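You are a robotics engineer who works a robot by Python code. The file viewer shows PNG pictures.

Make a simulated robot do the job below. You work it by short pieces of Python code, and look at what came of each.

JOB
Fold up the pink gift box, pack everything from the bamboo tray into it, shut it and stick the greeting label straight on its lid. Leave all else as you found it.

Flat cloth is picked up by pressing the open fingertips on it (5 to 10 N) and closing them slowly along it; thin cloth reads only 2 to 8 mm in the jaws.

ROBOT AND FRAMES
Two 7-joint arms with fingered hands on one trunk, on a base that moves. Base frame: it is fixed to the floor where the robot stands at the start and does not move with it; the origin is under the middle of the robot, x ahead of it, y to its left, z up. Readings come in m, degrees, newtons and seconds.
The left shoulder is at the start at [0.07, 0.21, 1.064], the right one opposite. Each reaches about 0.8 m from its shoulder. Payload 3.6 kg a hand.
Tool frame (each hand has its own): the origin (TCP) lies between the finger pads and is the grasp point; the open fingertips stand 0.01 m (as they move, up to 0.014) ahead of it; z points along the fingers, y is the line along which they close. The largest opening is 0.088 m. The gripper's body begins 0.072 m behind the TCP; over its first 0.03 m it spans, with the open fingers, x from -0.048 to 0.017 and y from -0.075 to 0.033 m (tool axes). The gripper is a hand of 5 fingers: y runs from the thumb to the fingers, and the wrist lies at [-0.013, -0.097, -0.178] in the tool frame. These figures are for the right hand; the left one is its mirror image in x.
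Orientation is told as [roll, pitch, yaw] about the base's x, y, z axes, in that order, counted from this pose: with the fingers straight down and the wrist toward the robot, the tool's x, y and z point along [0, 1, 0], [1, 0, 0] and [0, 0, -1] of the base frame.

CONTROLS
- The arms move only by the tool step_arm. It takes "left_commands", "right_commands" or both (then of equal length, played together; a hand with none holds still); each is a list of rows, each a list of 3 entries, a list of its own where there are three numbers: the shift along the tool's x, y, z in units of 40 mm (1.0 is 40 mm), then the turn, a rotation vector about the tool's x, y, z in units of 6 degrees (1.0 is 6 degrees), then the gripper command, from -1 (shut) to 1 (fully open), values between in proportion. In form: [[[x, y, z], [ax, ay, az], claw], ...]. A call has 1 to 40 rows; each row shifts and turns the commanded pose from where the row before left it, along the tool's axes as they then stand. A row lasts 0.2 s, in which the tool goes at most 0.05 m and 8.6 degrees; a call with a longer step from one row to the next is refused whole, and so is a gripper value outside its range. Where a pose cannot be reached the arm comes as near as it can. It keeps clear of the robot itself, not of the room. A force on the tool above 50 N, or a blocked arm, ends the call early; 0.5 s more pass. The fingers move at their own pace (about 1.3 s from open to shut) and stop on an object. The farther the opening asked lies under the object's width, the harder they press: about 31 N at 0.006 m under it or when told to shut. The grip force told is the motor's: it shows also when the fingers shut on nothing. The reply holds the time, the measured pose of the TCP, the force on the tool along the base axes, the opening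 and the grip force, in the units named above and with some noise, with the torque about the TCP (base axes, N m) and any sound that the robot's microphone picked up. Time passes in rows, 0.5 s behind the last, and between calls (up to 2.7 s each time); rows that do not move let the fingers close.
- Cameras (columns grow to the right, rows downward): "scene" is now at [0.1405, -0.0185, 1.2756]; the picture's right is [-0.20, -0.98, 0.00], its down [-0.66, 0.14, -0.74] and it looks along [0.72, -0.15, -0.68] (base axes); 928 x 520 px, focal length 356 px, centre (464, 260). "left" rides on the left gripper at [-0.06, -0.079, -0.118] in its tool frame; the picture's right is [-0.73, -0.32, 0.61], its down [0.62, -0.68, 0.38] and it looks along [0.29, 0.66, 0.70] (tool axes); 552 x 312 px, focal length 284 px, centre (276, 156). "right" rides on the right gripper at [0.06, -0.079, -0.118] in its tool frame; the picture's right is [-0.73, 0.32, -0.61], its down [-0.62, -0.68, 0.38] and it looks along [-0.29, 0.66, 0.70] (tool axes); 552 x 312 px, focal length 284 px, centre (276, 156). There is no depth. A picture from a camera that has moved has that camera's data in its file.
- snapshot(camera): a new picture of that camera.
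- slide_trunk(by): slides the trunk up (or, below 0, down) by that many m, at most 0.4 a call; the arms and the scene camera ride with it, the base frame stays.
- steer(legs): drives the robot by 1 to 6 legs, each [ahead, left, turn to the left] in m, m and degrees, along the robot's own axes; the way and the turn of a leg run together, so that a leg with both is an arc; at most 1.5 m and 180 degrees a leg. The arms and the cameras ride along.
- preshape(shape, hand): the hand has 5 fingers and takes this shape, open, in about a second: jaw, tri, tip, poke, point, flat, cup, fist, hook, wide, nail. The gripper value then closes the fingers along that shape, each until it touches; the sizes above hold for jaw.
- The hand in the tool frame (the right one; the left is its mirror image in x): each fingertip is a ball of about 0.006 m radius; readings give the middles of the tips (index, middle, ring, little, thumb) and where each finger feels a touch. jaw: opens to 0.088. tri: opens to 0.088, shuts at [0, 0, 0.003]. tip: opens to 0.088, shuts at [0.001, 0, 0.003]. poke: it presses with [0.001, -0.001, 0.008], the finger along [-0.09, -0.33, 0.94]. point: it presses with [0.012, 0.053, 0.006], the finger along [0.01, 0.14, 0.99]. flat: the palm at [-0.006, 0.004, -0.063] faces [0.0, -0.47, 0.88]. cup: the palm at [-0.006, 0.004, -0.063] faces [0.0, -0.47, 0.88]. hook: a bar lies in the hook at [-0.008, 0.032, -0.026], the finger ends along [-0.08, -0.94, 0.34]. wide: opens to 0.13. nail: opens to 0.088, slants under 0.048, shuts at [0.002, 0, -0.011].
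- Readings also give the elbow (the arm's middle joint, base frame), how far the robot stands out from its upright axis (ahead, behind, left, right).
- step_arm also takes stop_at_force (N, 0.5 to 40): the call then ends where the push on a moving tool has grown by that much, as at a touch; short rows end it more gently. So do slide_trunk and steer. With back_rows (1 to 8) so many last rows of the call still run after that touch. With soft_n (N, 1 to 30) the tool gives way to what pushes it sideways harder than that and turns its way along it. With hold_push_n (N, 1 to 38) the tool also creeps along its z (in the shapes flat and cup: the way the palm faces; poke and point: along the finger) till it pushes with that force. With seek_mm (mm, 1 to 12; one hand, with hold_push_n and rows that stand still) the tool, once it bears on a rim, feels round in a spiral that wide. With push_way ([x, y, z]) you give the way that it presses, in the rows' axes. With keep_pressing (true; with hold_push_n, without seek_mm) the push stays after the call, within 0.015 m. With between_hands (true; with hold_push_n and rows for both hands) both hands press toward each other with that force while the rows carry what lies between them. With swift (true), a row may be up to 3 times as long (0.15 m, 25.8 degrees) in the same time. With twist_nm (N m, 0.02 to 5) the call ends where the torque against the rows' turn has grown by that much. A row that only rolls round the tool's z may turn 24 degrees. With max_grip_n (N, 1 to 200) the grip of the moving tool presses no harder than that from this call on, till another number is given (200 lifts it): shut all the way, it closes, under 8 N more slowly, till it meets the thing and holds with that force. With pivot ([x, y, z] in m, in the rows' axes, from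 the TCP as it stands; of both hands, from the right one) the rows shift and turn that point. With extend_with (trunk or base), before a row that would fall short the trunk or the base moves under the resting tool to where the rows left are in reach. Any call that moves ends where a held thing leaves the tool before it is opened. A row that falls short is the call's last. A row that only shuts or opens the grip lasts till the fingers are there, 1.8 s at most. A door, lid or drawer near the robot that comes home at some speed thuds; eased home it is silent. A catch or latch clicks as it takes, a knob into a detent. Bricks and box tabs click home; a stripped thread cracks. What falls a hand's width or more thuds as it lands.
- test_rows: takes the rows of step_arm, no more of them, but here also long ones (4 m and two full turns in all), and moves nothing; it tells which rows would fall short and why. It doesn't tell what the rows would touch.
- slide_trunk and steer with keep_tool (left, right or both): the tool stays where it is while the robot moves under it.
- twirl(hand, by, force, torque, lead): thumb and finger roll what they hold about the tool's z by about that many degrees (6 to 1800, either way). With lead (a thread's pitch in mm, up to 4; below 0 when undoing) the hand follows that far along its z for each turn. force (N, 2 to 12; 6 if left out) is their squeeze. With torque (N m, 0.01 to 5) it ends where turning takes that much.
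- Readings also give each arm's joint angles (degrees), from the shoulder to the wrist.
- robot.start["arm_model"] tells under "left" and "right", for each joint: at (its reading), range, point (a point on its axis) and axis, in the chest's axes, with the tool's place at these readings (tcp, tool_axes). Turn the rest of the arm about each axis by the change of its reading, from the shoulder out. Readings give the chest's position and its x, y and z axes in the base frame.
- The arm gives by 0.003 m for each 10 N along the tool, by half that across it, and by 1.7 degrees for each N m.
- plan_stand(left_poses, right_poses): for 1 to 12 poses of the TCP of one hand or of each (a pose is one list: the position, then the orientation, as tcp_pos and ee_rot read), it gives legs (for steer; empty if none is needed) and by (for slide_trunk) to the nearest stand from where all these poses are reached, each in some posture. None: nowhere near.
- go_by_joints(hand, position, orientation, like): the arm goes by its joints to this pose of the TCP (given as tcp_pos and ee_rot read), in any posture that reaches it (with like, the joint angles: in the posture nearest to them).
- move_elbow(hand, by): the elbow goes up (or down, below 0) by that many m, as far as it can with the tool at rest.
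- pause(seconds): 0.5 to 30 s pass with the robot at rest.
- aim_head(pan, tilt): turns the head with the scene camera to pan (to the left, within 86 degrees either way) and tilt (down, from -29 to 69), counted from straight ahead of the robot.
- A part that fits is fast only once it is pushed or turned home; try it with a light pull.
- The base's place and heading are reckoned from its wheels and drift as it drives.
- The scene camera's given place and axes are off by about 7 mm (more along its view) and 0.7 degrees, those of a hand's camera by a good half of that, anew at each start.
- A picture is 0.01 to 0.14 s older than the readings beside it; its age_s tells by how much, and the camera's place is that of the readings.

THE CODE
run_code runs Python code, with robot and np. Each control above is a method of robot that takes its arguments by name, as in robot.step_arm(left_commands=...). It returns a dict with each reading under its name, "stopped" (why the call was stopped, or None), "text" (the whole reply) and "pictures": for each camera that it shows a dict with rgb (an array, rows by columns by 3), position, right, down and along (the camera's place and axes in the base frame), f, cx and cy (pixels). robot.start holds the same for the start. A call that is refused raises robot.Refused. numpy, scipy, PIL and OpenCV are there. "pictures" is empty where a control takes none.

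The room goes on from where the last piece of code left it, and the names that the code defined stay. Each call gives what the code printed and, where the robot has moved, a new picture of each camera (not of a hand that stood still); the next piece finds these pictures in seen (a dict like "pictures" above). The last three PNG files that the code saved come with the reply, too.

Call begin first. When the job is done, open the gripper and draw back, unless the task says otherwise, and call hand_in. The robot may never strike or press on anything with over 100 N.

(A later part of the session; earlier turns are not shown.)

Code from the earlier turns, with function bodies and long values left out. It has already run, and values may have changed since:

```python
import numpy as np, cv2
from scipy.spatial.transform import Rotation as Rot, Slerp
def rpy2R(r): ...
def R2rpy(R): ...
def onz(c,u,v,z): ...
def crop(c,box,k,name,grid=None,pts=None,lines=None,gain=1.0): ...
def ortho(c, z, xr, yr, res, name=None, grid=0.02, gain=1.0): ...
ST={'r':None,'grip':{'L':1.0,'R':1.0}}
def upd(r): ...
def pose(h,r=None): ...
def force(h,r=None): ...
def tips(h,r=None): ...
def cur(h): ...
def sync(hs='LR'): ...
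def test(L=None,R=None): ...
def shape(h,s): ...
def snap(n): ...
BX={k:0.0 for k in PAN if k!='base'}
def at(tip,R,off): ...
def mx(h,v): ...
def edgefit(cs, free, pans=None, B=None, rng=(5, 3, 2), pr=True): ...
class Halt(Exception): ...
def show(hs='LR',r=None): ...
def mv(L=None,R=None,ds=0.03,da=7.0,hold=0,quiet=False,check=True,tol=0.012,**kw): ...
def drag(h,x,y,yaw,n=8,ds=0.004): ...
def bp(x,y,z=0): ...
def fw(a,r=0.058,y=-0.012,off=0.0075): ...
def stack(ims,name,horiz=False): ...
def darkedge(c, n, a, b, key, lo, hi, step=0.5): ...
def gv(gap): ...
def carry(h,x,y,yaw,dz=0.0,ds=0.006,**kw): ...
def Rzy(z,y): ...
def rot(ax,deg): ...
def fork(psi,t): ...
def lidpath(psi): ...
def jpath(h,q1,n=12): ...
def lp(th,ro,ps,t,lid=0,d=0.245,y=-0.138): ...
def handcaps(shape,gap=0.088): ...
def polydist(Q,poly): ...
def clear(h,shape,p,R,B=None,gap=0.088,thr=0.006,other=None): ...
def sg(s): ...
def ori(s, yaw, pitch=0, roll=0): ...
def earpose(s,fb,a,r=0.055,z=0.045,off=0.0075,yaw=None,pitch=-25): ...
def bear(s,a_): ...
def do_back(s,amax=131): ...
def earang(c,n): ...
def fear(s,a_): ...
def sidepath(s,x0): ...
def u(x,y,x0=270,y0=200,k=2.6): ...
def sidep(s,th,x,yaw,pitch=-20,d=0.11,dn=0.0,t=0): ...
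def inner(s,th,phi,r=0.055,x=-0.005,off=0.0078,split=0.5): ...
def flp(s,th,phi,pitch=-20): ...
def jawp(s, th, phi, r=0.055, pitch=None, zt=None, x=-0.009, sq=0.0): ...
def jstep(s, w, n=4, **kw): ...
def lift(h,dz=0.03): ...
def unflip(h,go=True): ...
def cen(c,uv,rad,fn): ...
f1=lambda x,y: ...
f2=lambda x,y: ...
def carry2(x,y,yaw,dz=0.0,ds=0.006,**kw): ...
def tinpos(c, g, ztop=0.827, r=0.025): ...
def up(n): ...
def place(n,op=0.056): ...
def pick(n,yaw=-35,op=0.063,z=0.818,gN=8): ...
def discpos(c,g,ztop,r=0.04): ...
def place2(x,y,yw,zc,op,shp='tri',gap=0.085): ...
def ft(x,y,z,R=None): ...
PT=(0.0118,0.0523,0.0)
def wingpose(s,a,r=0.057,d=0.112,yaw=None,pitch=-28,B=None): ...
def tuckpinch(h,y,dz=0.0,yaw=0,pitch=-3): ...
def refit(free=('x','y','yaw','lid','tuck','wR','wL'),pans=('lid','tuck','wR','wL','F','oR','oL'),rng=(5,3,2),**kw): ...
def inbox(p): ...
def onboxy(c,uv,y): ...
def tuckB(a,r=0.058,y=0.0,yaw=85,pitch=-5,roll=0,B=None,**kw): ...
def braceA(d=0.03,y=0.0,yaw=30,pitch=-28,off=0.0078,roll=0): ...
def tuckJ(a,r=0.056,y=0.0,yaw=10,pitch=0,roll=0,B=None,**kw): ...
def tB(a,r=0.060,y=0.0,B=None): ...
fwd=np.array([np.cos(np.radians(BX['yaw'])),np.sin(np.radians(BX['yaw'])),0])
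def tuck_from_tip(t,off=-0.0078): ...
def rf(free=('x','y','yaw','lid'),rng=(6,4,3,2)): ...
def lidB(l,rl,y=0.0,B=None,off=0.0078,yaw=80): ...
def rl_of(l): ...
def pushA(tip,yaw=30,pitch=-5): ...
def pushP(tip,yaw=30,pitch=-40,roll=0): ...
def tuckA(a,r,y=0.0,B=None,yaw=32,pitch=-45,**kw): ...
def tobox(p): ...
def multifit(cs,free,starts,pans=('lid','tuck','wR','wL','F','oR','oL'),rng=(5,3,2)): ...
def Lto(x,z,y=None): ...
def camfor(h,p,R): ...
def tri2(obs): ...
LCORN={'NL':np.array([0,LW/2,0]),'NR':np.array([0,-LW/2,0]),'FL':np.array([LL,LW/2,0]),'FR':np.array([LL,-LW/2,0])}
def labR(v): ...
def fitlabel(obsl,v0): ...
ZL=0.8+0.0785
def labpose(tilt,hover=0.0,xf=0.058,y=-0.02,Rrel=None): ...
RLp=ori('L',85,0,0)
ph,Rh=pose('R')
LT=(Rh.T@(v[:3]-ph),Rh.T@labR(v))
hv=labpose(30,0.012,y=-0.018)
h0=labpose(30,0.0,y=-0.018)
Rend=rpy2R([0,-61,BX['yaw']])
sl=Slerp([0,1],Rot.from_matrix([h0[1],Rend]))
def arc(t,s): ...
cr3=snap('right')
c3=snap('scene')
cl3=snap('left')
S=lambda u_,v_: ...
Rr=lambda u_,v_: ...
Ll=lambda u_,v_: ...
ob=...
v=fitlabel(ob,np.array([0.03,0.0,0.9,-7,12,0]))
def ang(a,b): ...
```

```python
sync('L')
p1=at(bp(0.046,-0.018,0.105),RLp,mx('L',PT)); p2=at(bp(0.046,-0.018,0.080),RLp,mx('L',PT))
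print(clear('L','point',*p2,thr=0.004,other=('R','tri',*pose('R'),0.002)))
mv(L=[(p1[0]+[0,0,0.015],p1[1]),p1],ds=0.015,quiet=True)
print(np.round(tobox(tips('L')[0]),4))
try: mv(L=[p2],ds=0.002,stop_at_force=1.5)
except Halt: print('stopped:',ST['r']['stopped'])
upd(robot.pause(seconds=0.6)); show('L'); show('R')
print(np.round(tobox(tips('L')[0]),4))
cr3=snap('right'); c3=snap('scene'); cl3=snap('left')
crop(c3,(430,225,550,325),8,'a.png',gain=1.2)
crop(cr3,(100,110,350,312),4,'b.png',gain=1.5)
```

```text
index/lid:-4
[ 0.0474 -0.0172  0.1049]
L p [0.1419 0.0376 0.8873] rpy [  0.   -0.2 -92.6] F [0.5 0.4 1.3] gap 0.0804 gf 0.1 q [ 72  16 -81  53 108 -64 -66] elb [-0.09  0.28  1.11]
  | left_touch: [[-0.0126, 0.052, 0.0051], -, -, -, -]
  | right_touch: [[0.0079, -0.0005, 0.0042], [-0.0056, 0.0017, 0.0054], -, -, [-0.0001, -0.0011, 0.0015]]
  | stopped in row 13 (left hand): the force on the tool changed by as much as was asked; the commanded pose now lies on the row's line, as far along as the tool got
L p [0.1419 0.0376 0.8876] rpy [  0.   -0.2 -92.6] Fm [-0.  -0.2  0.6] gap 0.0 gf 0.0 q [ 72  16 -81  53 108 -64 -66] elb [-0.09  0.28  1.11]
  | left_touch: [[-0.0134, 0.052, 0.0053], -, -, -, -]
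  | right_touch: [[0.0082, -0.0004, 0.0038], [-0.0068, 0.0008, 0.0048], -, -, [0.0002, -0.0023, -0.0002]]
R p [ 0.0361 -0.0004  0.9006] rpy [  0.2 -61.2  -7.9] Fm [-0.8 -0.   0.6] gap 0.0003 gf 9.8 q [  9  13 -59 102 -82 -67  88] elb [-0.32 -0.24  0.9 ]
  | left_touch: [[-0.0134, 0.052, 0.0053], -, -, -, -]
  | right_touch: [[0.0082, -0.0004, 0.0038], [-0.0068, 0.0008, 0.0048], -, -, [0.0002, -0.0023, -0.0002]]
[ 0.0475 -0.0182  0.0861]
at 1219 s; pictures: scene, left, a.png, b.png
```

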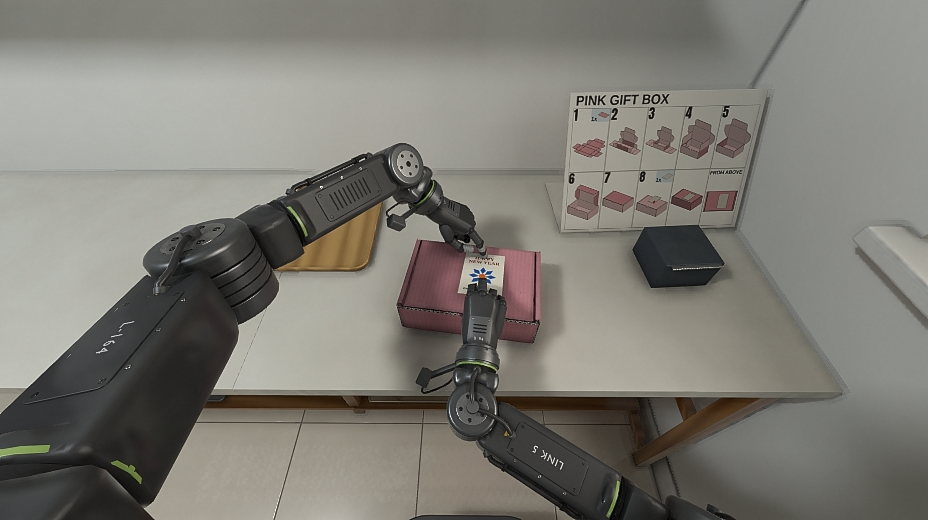

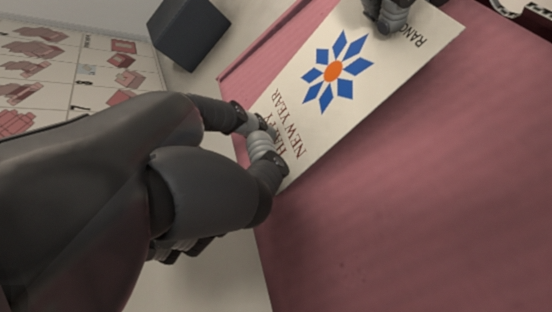

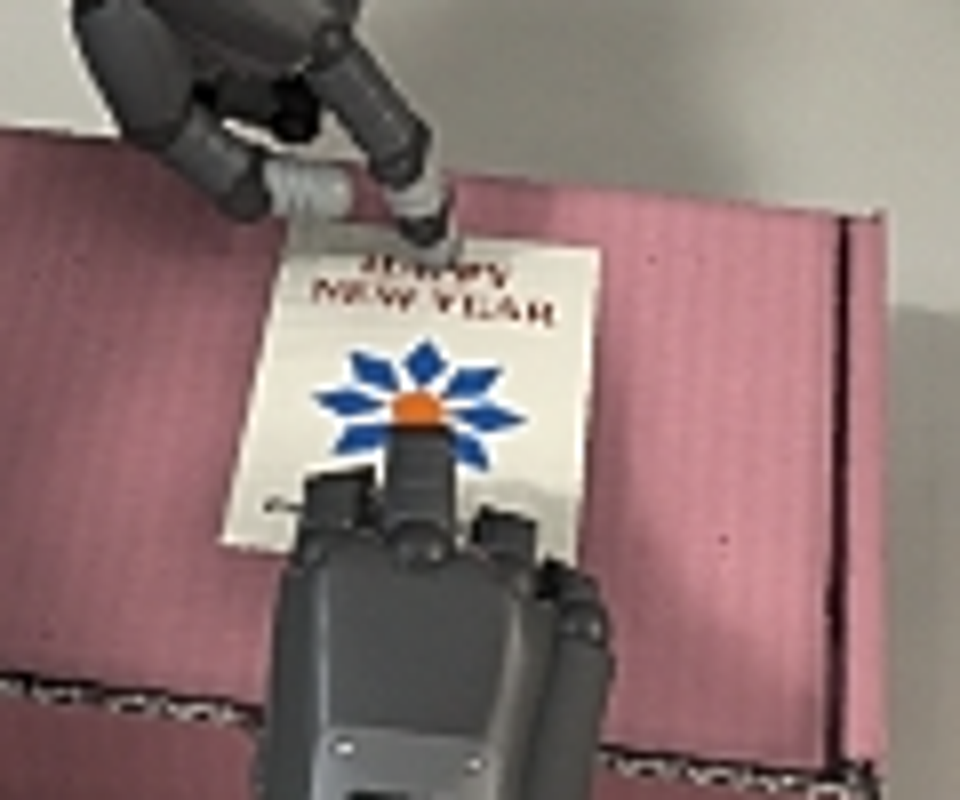

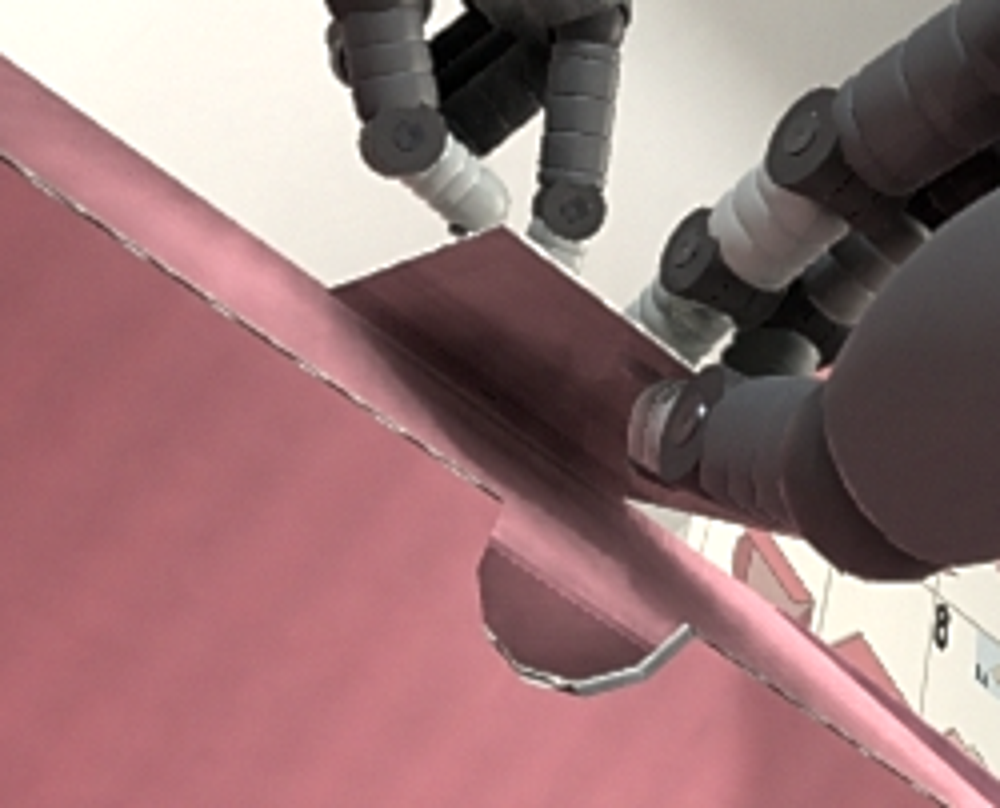

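```python
upd(robot.step_arm(left_commands=[[[0,0,0],[0,0,0],1.0]]*5,hold_push_n=2.5,keep_pressing=True)); show('L')
pa_,Ra_=cur('R')[:2]
mv(R=[(pa_+[0,0,0.002],Ra_,gv(0.004)),(pa_+[0,0,0.004],Ra_,gv(0.009))],ds=0.001,hold=3)
c3=snap('scene'); crop(c3,(430,225,550,325),8,'a.png',gain=1.2)
try: mv(R=[(pa_-0.008*fwd+[0,0,0.003],Ra_,gv(0.009)),(pa_-0.022*fwd+[0,0,0.002],Ra_,gv(0.009))],ds=0.0015)
except Halt: print('stopped:',ST['r']['stopped'])
cr3=snap('right'); c3=snap('scene'); cl3=snap('left')
crop(c3,(430,225,550,325),8,'b.png',gain=1.2)
crop(cr3,(100,110,350,312),4,'c.png',gain=1.5)
print([l for l in ST['r']['text'].split('\n') if 'sound' in l])
```

```text
L p [0.1411 0.0376 0.8878] rpy [  0.   -0.1 -92.7] Fm [0.6 0.3 1.5] gap 0.0807 gf 0.1 q [ 72  16 -81  53 108 -64 -66] elb [-0.09  0.28  1.11]
  | left_still pressing with: 2.5
  | left_touch: [[-0.0151, 0.0556, 0.0034], -, -, -, -]
  | right_touch: [[0.008, -0.0003, 0.004], [-0.0055, 0.0012, 0.0052], -, -, [0.0002, -0.0026, 0.0]]
R p [ 0.0365 -0.0021  0.9043] rpy [  0.1 -61.   -7.8] Fm [ 0.   0.3 -0.3] gap 0.0104 gf 0.2 q [  9  13 -59 103 -82 -67  87] elb [-0.32 -0.24  0.9 ]
  | left_still pressing with: 2.5
  | left_touch: [[-0.0137, 0.0568, 0.0044], -, -, -, -]
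  | right_touch: [-, -, -, -, [-0.0001, -0.0061, -0.0001]]
R p [0.0154 0.0008 0.9026] rpy [  0.1 -61.   -7.8] F [-1.2 -0.3  0.2] gap 0.0093 gf 0.1 q [  6  13 -60 105 -84 -69  86] elb [-0.33 -0.24  0.9 ]
  | left_still pressing with: 2.5
  | left_touch: [[-0.0118, 0.0532, 0.0039], -, -, -, -]
[]
at 1226 s; pictures: scene, right, left, a.png, b.png, c.png
```

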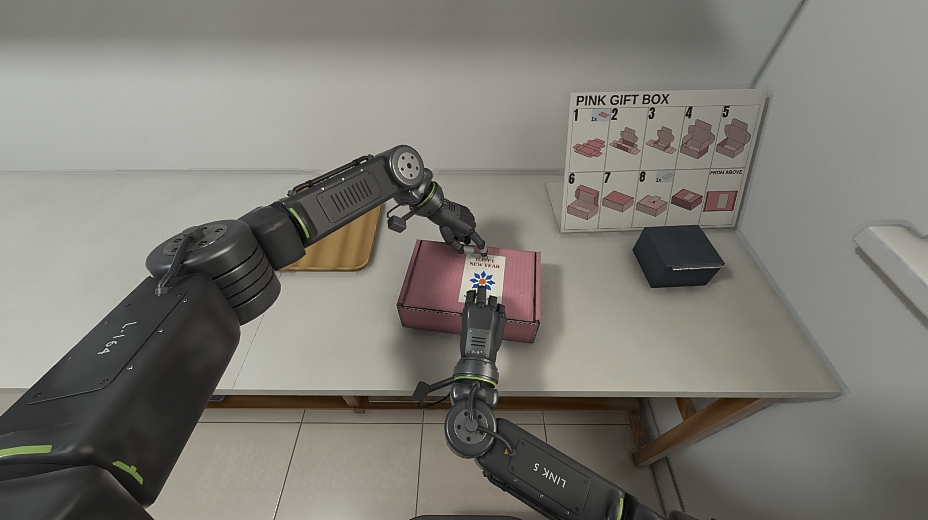

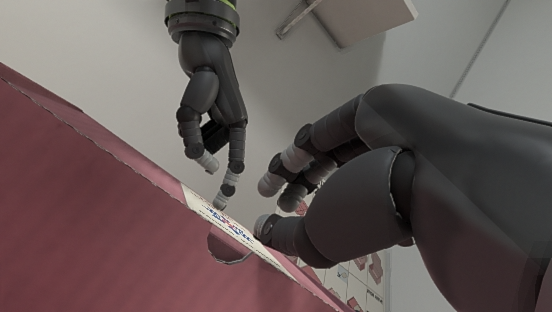

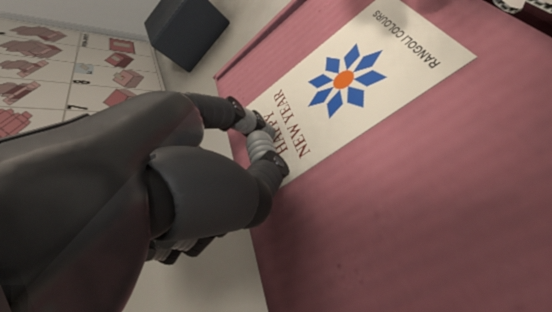

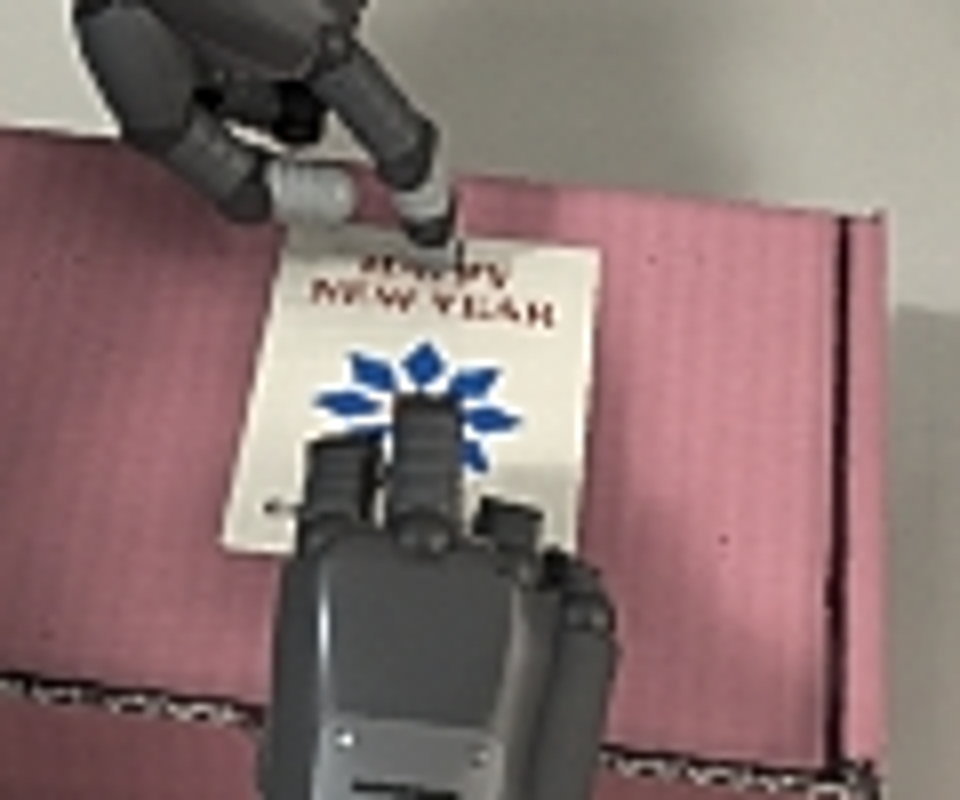

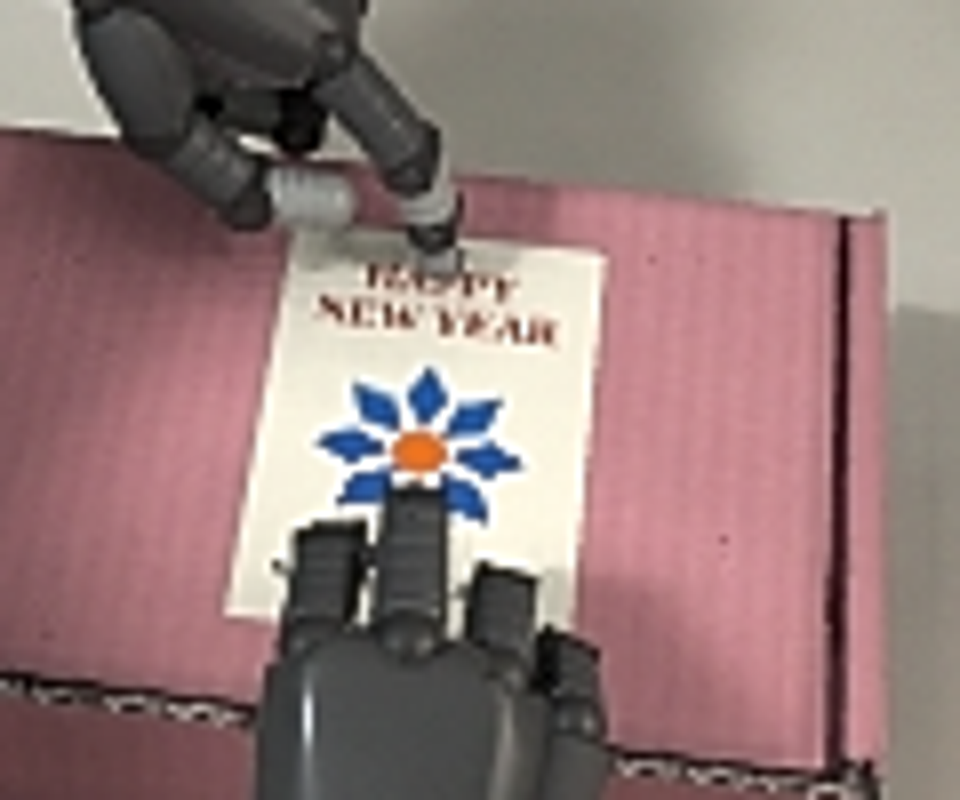

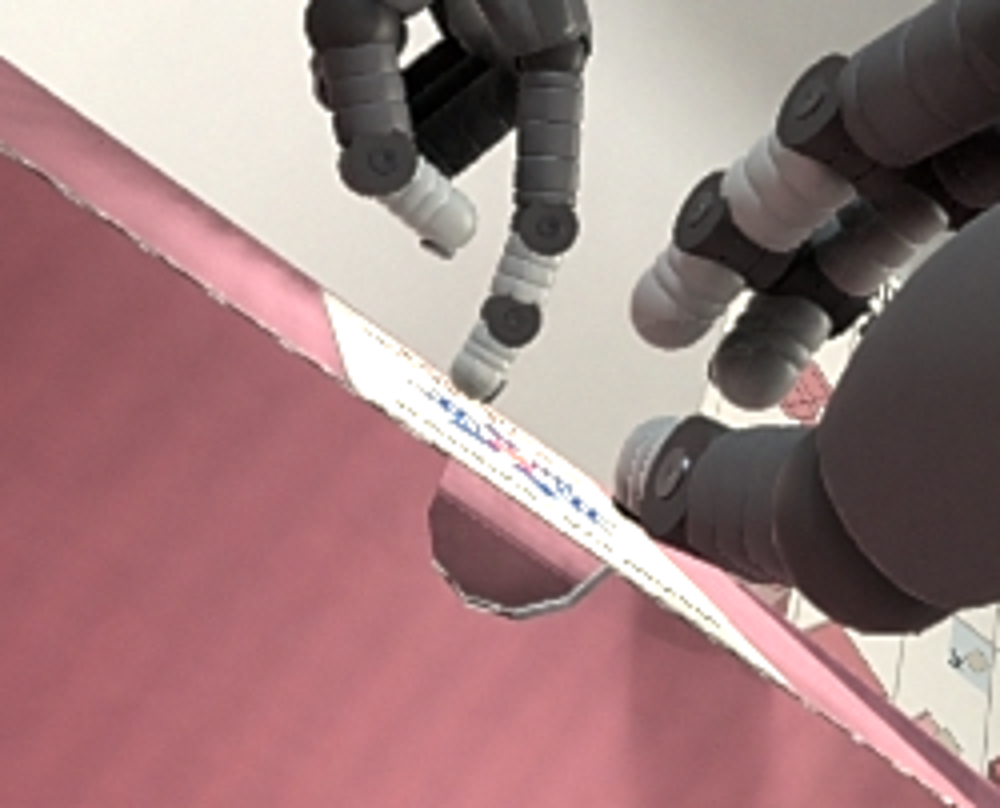

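```python
pa_,Ra_=cur('R')[:2]
W=[(pa_-0.015*fwd+[0,0,0.02],Ra_),(np.array([0.0,-0.12,0.95]),rpy2R([0,-55,0])),(np.array([0.0,-0.24,0.98]),rpy2R([0,-35,15]))]
print(test(R=W)['text'][:40])
mv(R=W,ds=0.015)
c3=snap('scene'); cl3=snap('left'); cr3=snap('right')
im=ortho(c3,ZL,(-0.03,0.2),(-0.14,0.16),0.0003,'a.png')
crop(c3,(390,225,550,350),6,'b.png',gain=1.1)
```

```text
every row is in reach
right fingertips at the last pose, as now bent (base frame): [[0.673, -0.141, 0.982], [0.681, -0.154, 0.982], [0.653, -0.188, 1.014], [0.654, -0.199, 1.018], [0.662, -0.157, 0.971]]
every row is in reach
right fingertips a
R p [-0.0007 -0.2403  0.9793] rpy [  0.3 -35.1  14.9] F [-0.  -0.1  0.6] gap 0.0093 gf 0.0 q [ -6  88 -26 138 -21 -36  98] elb [-0.36 -0.5   1.18]
  | left_still pressing with: 2.5
  | left_touch: [[-0.0098, 0.0552, 0.004], -, -, -, -]
at 1231 s; pictures: scene, right, a.png, b.png
```

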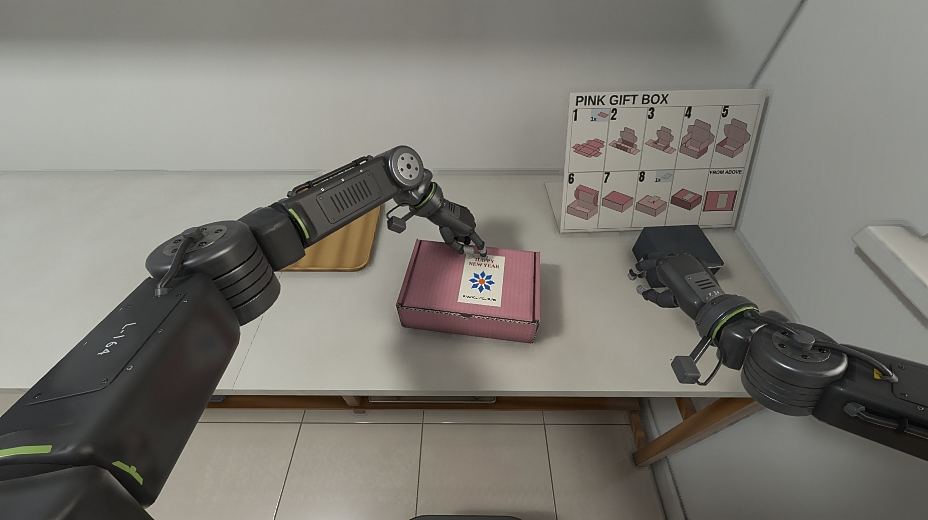

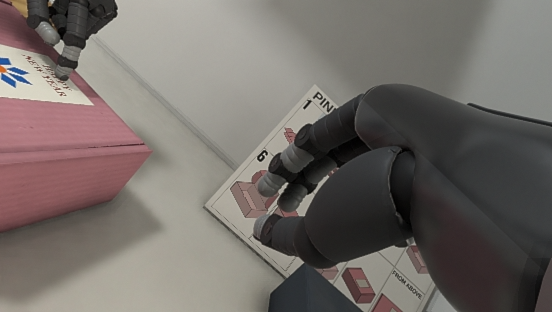

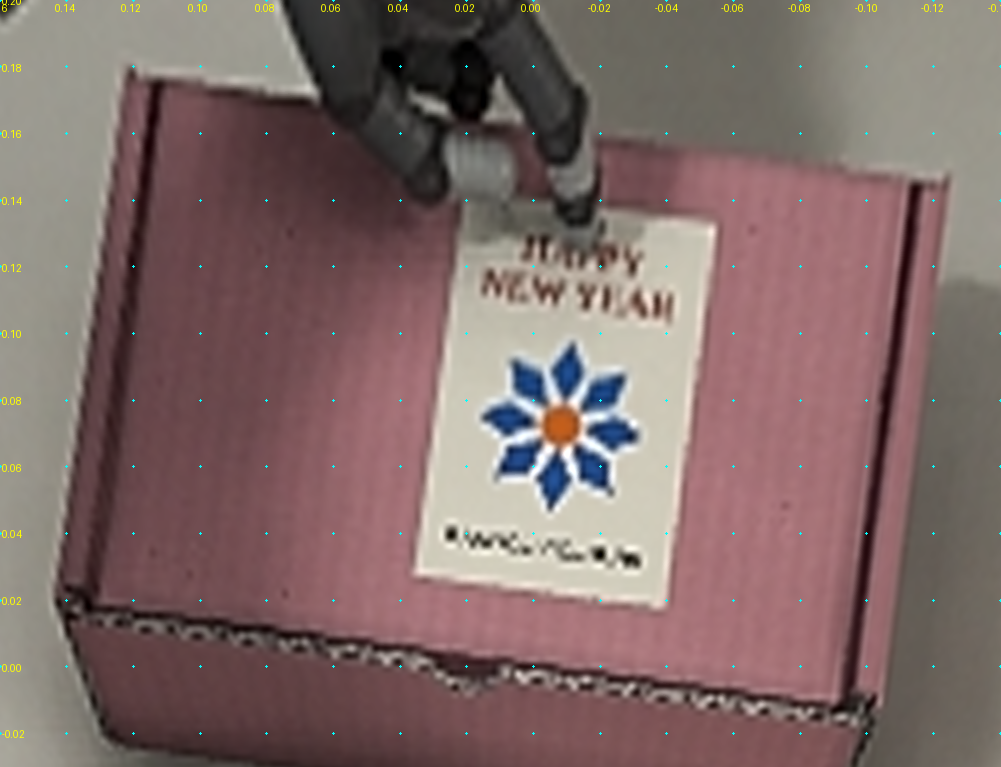

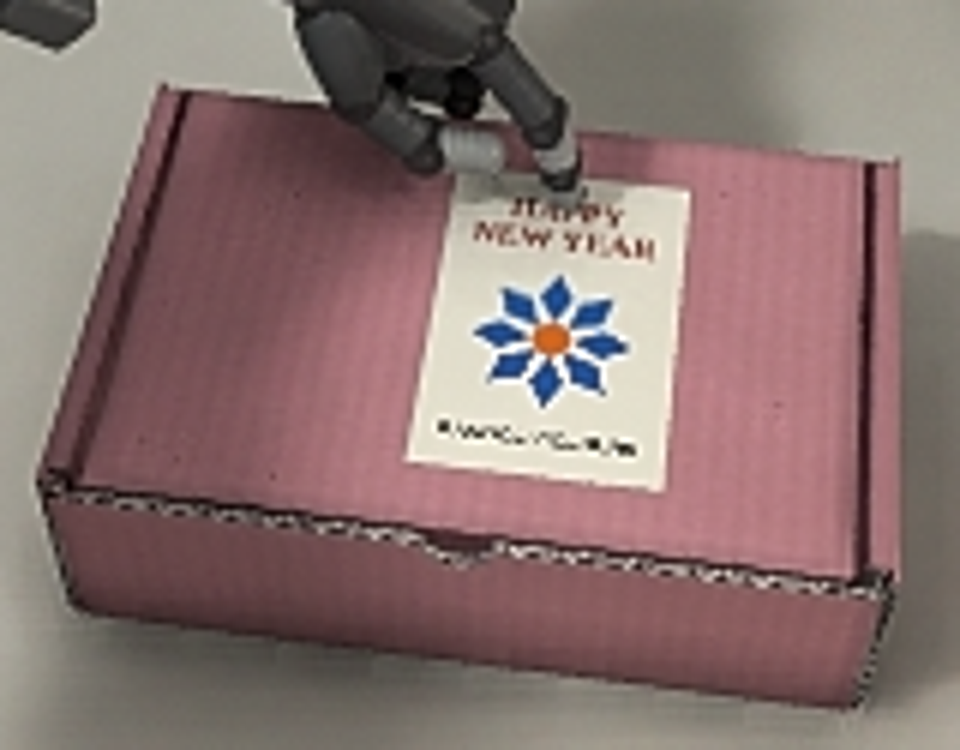

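```python
def dab(x,y,N=8):
    sync('L')
    p,R=pose('L')
    tgt=at(bp(x,y,0.094),RLp,mx('L',PT))
    for k in range(2):
        try: mv(L=[(np.array([p[0],p[1],tgt[0][2]]),RLp)],ds=0.005,quiet=True,tol=0.02); break
        except Halt: sync('L')
    mv(L=[tgt],ds=0.015,quiet=True)
    try: mv(L=[(tgt[0]-[0,0,0.020],RLp)],ds=0.003,quiet=True,stop_at_force=N-1,tol=0.03)
    except Halt: pass
    upd(robot.step_arm(left_commands=[[[0,0,0],[0,0,0],1.0]]*6,hold_push_n=N))
    print((x,y),np.round(force('L'),1),np.round(tobox(tips('L')[0]),4),[l for l in ST['r']['text'].split('\n') if 'sound' in l])
upd(robot.step_arm(left_commands=[[[0,0,0],[0,0,0],1.0]]*10,hold_push_n=7)); show('L')
print([l for l in ST['r']['text'].split('\n') if 'sound' in l])
dab(0.0,-0.019,9)
c3=snap('scene'); crop(c3,(390,225,550,350),6,'b.png',gain=1.1)
```

```text
L p [0.1424 0.0368 0.8825] rpy [ -0.2  -0.6 -92.9] Fm [0.1 2.  5.4] gap 0.0 gf 0.1 q [ 71  15 -80  51 108 -64 -68] elb [-0.09  0.28  1.11]
  | left_touch: [[-0.0109, 0.0574, 0.0039], -, -, -, -]
[]
(0.0, -0.019) [0.7 2.1 8. ] [-0.0024 -0.0205  0.0821] []
at 1239 s; pictures: scene, left, b.png
```

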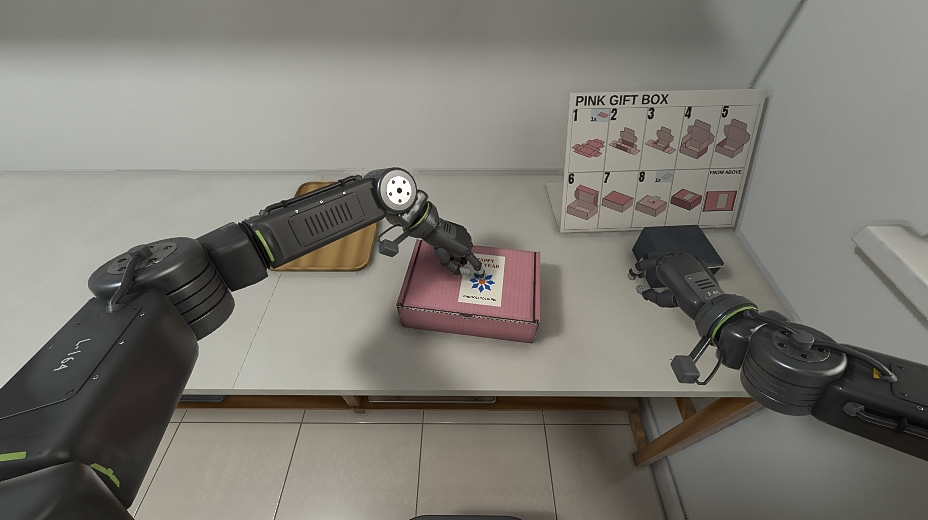

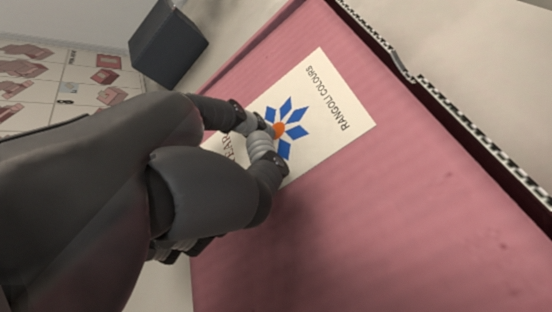

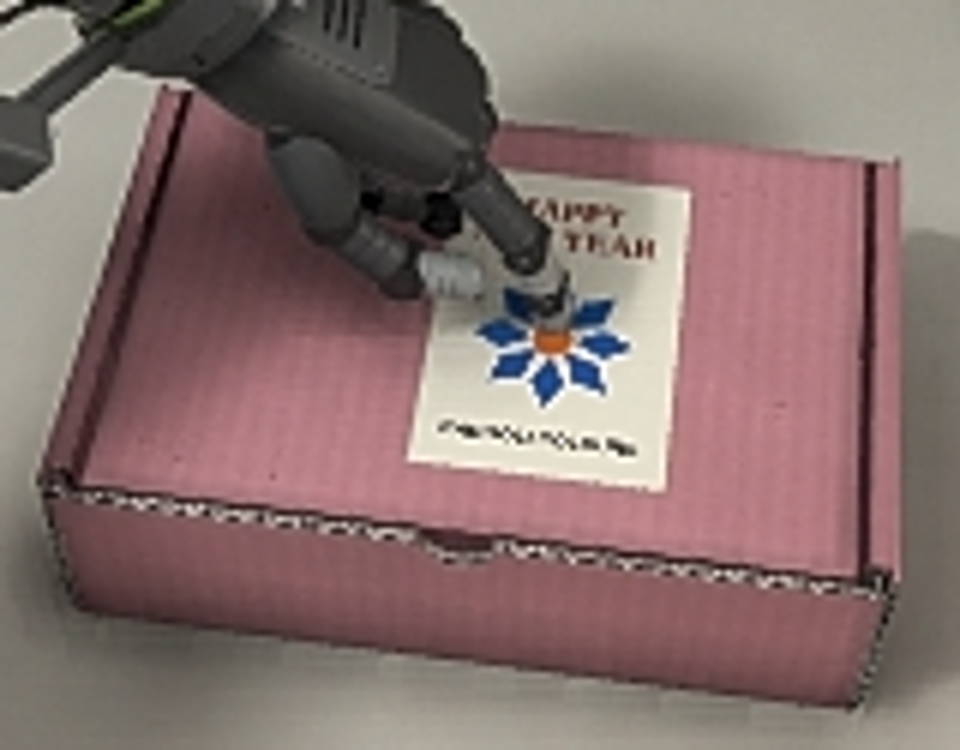

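```python
for (xx,yy) in ((-0.042,-0.019),(-0.043,0.007),(-0.043,-0.043),(0.002,-0.043),(0.047,-0.043),(0.047,0.007),(0.002,0.007)):
    dab(xx,yy,8)
c3=snap('scene'); crop(c3,(390,225,550,350),6,'b.png',gain=1.1)
```

```text
err L [-1.2 -1.4 -2.4] mm 0.9 deg
(-0.042, -0.019) [0.3 1.4 6.9] [-0.0425 -0.0193  0.0791] []
  err L [ 1.6 -1.5 -2.4] mm 1.0 deg
(-0.043, 0.007) [0.2 0.1 6.8] [-0.0428  0.0057  0.08  ] []
  err L [ 0.3 -1.6 -3.5] mm 1.0 deg
(-0.043, -0.043) [0.8 1.7 8.3] [-0.0429 -0.0451  0.0801] []
(0.002, -0.043) [1.3 1.2 7.4] [ 0.0026 -0.0428  0.0829] []
  err L [-0.   0.6 -4.1] mm 0.9 deg
  err L [-0.1 -1.7 -3.5] mm 0.9 deg
(0.047, -0.043) [0.1 1.2 6. ] [ 0.0466 -0.0466  0.0819] []
  err L [ 1.7  0.7 -2.6] mm 0.8 deg
  err L [ 0.8  3.  -2.4] mm 0.7 deg
(0.047, 0.007) [-0.5  3.3  7.5] [0.0486 0.0088 0.0827] []
  err L [-0.4 -0.5 -4.4] mm 0.6 deg
  err L [-0.7 -0.2 -3.5] mm 0.9 deg
(0.002, 0.007) [0.5 2.1 7.5] [-0.0003  0.0048  0.0816] []
at 1279 s; pictures: scene, left, b.png
```

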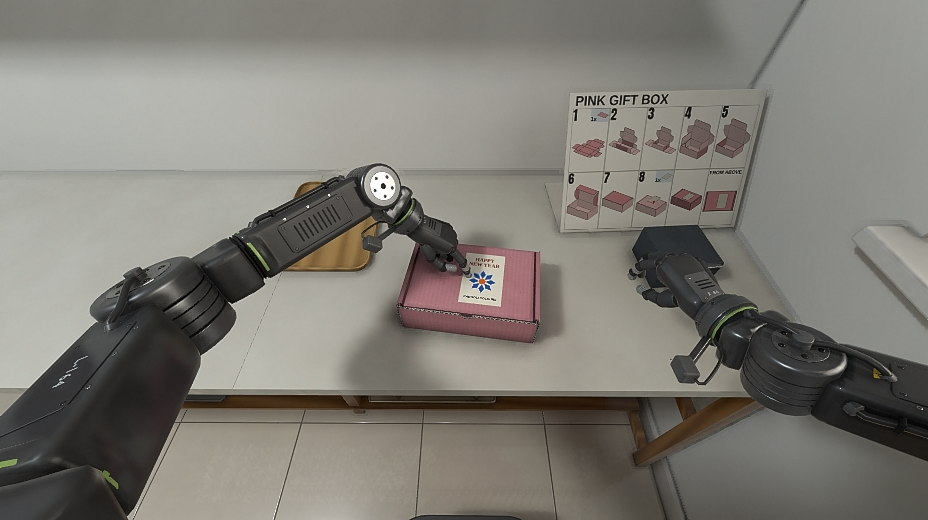

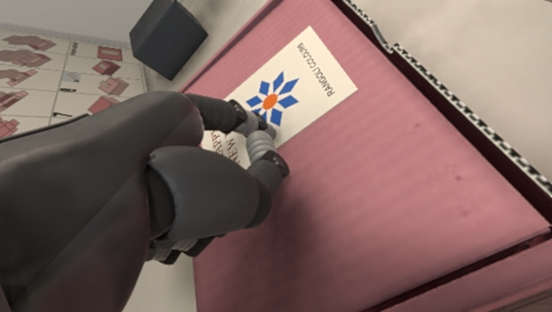

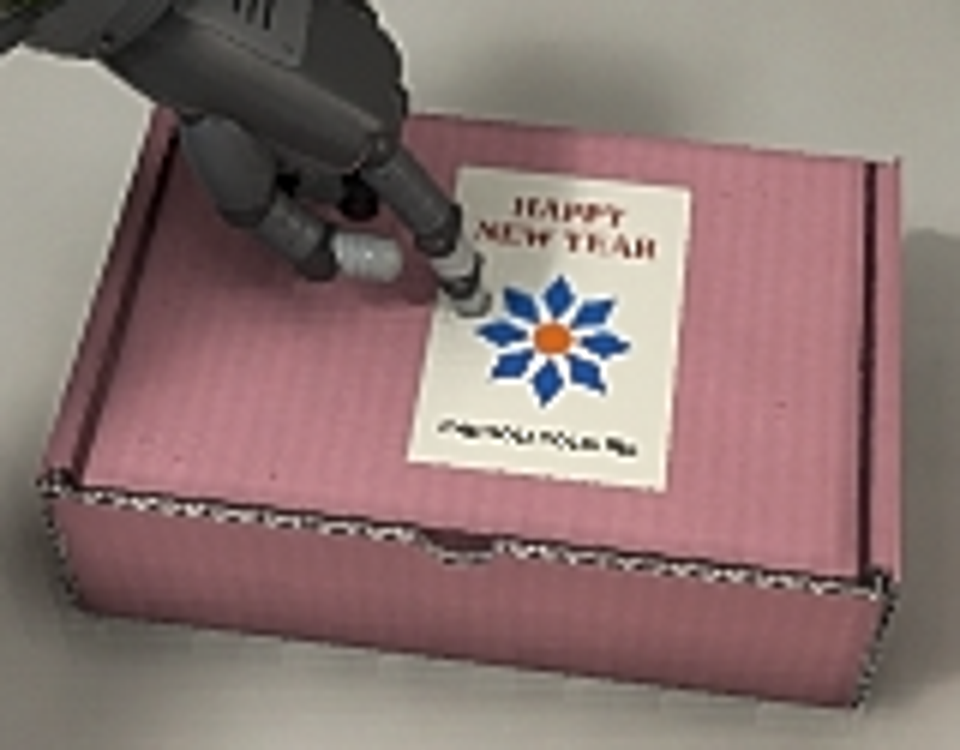

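```python
dab(0.035,-0.018,4)
p,R=cur('L')[:2]
mv(L=[(p-0.012*fwd,R)],ds=0.003,quiet=True,hold_push_n=4,tol=0.03)
c_=snap('scene'); Qa=crop(c_,(390,225,550,350),6,'a.png',gain=1.1)
print(np.round(force('L'),1),np.round(tobox(tips('L')[0]),4))
```

```text
err L [ 0.6  1.2 -4. ] mm 0.8 deg
  err L [-0.3  0.9 -4.2] mm 0.9 deg
(0.035, -0.018) [-0.4  0.8  3.6] [ 0.0362 -0.0183  0.0837] []
[ 2.1 -0.4  3.9] [ 0.024  -0.0178  0.0833]
at 1285 s; pictures: scene, left, a.png
```

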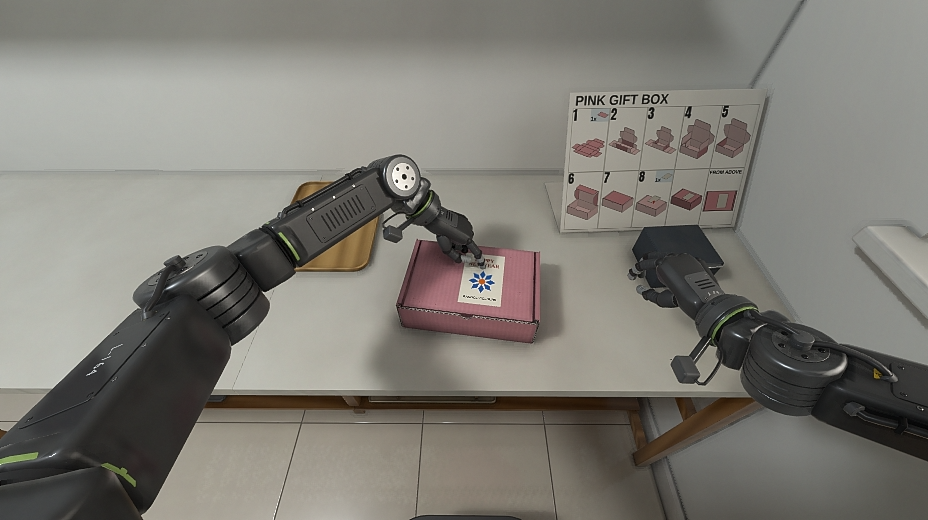

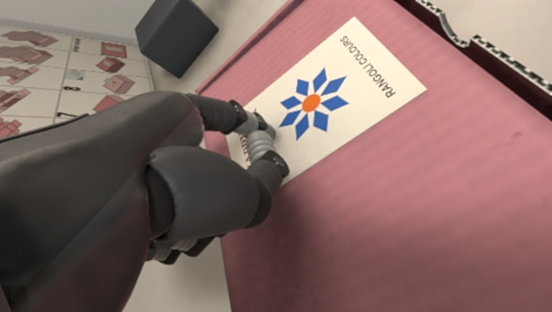

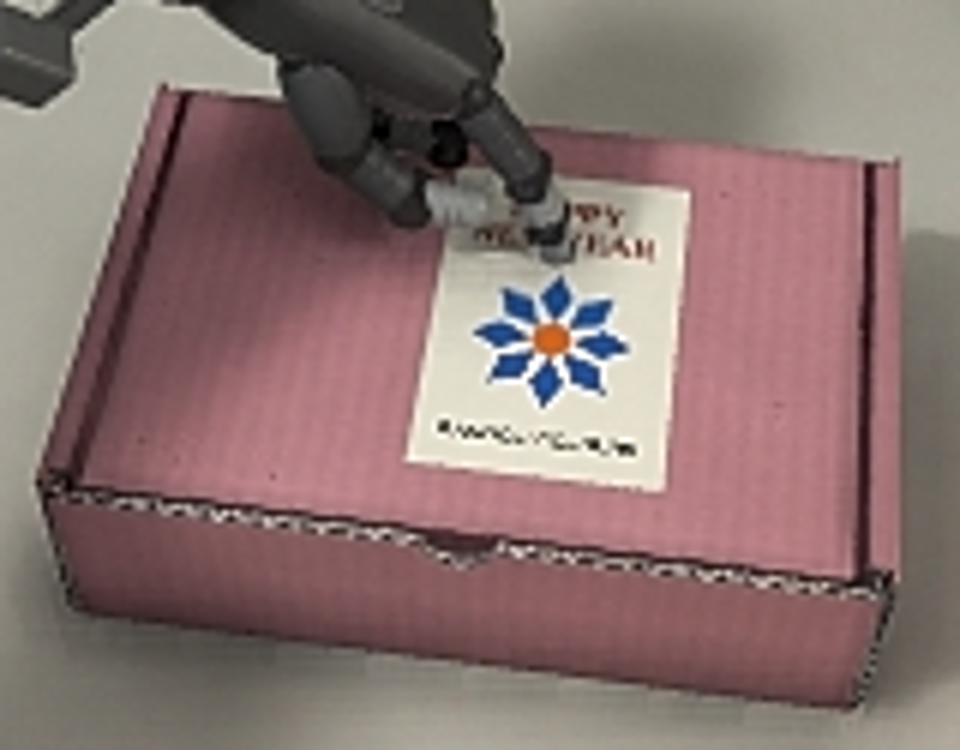

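```python
p,R=cur('L')[:2]
try: mv(L=[(p-0.066*fwd,R)],ds=0.006,quiet=True,hold_push_n=4,tol=0.03)
except Halt: print(ST['r']['stopped'])
lift('L',0.04)
mv(L=[(np.array([0.03,0.16,0.98]),ori('L',70,-12)),(np.array([-0.02,0.24,0.97]),ori('L',60,-25))],ds=0.025,quiet=True)
shape('L','jaw'); shape('R','jaw'); sync()
pr,Rr_=pose('R')
mv(L=[(pose('L')[0],None,1.0)],R=[(np.array([-0.01,-0.24,0.97]),rpy2R([0,-25,45]),1.0)],ds=0.02,max_grip_n=200)
upd(robot.pause(seconds=20))
cs=refit(free=('x','y','yaw','B','lid'),pans=('lid','F','oR','oL'),lid=89)
crop(cs[0],(390,225,550,350),6,'a.png',gain=1.1)
crop(cs[1],(230,0,552,312),3,'b.png',gain=1.3)
crop(cs[2],(0,0,330,312),3,'c.png',gain=1.2)
```

```text
L p [-0.0202  0.2391  0.9688] rpy [  0.2 -24.8 -67.9] F [ 0.5 -0.3 -0.2] gap 0.0814 gf 0.2 q [ 29  80 -45 115 132 -37 -69] elb [-0.33  0.52  1.15]
R p [-0.0117 -0.2394  0.9701] rpy [ -0.  -25.1  44.9] F [ 0.2 -0.4 -0.5] gap 0.0796 gf 0.0 q [-23  98  -5 124 -16   6  93] elb [-0.34 -0.5   1.23]
{'x': 0.0831, 'y': 0.0078, 'yaw': -7.5, 'B': 89.6, 'lid': 88.4} n 364 med 0.49
at 1316 s; pictures: scene, right, left, a.png, b.png, c.png
```

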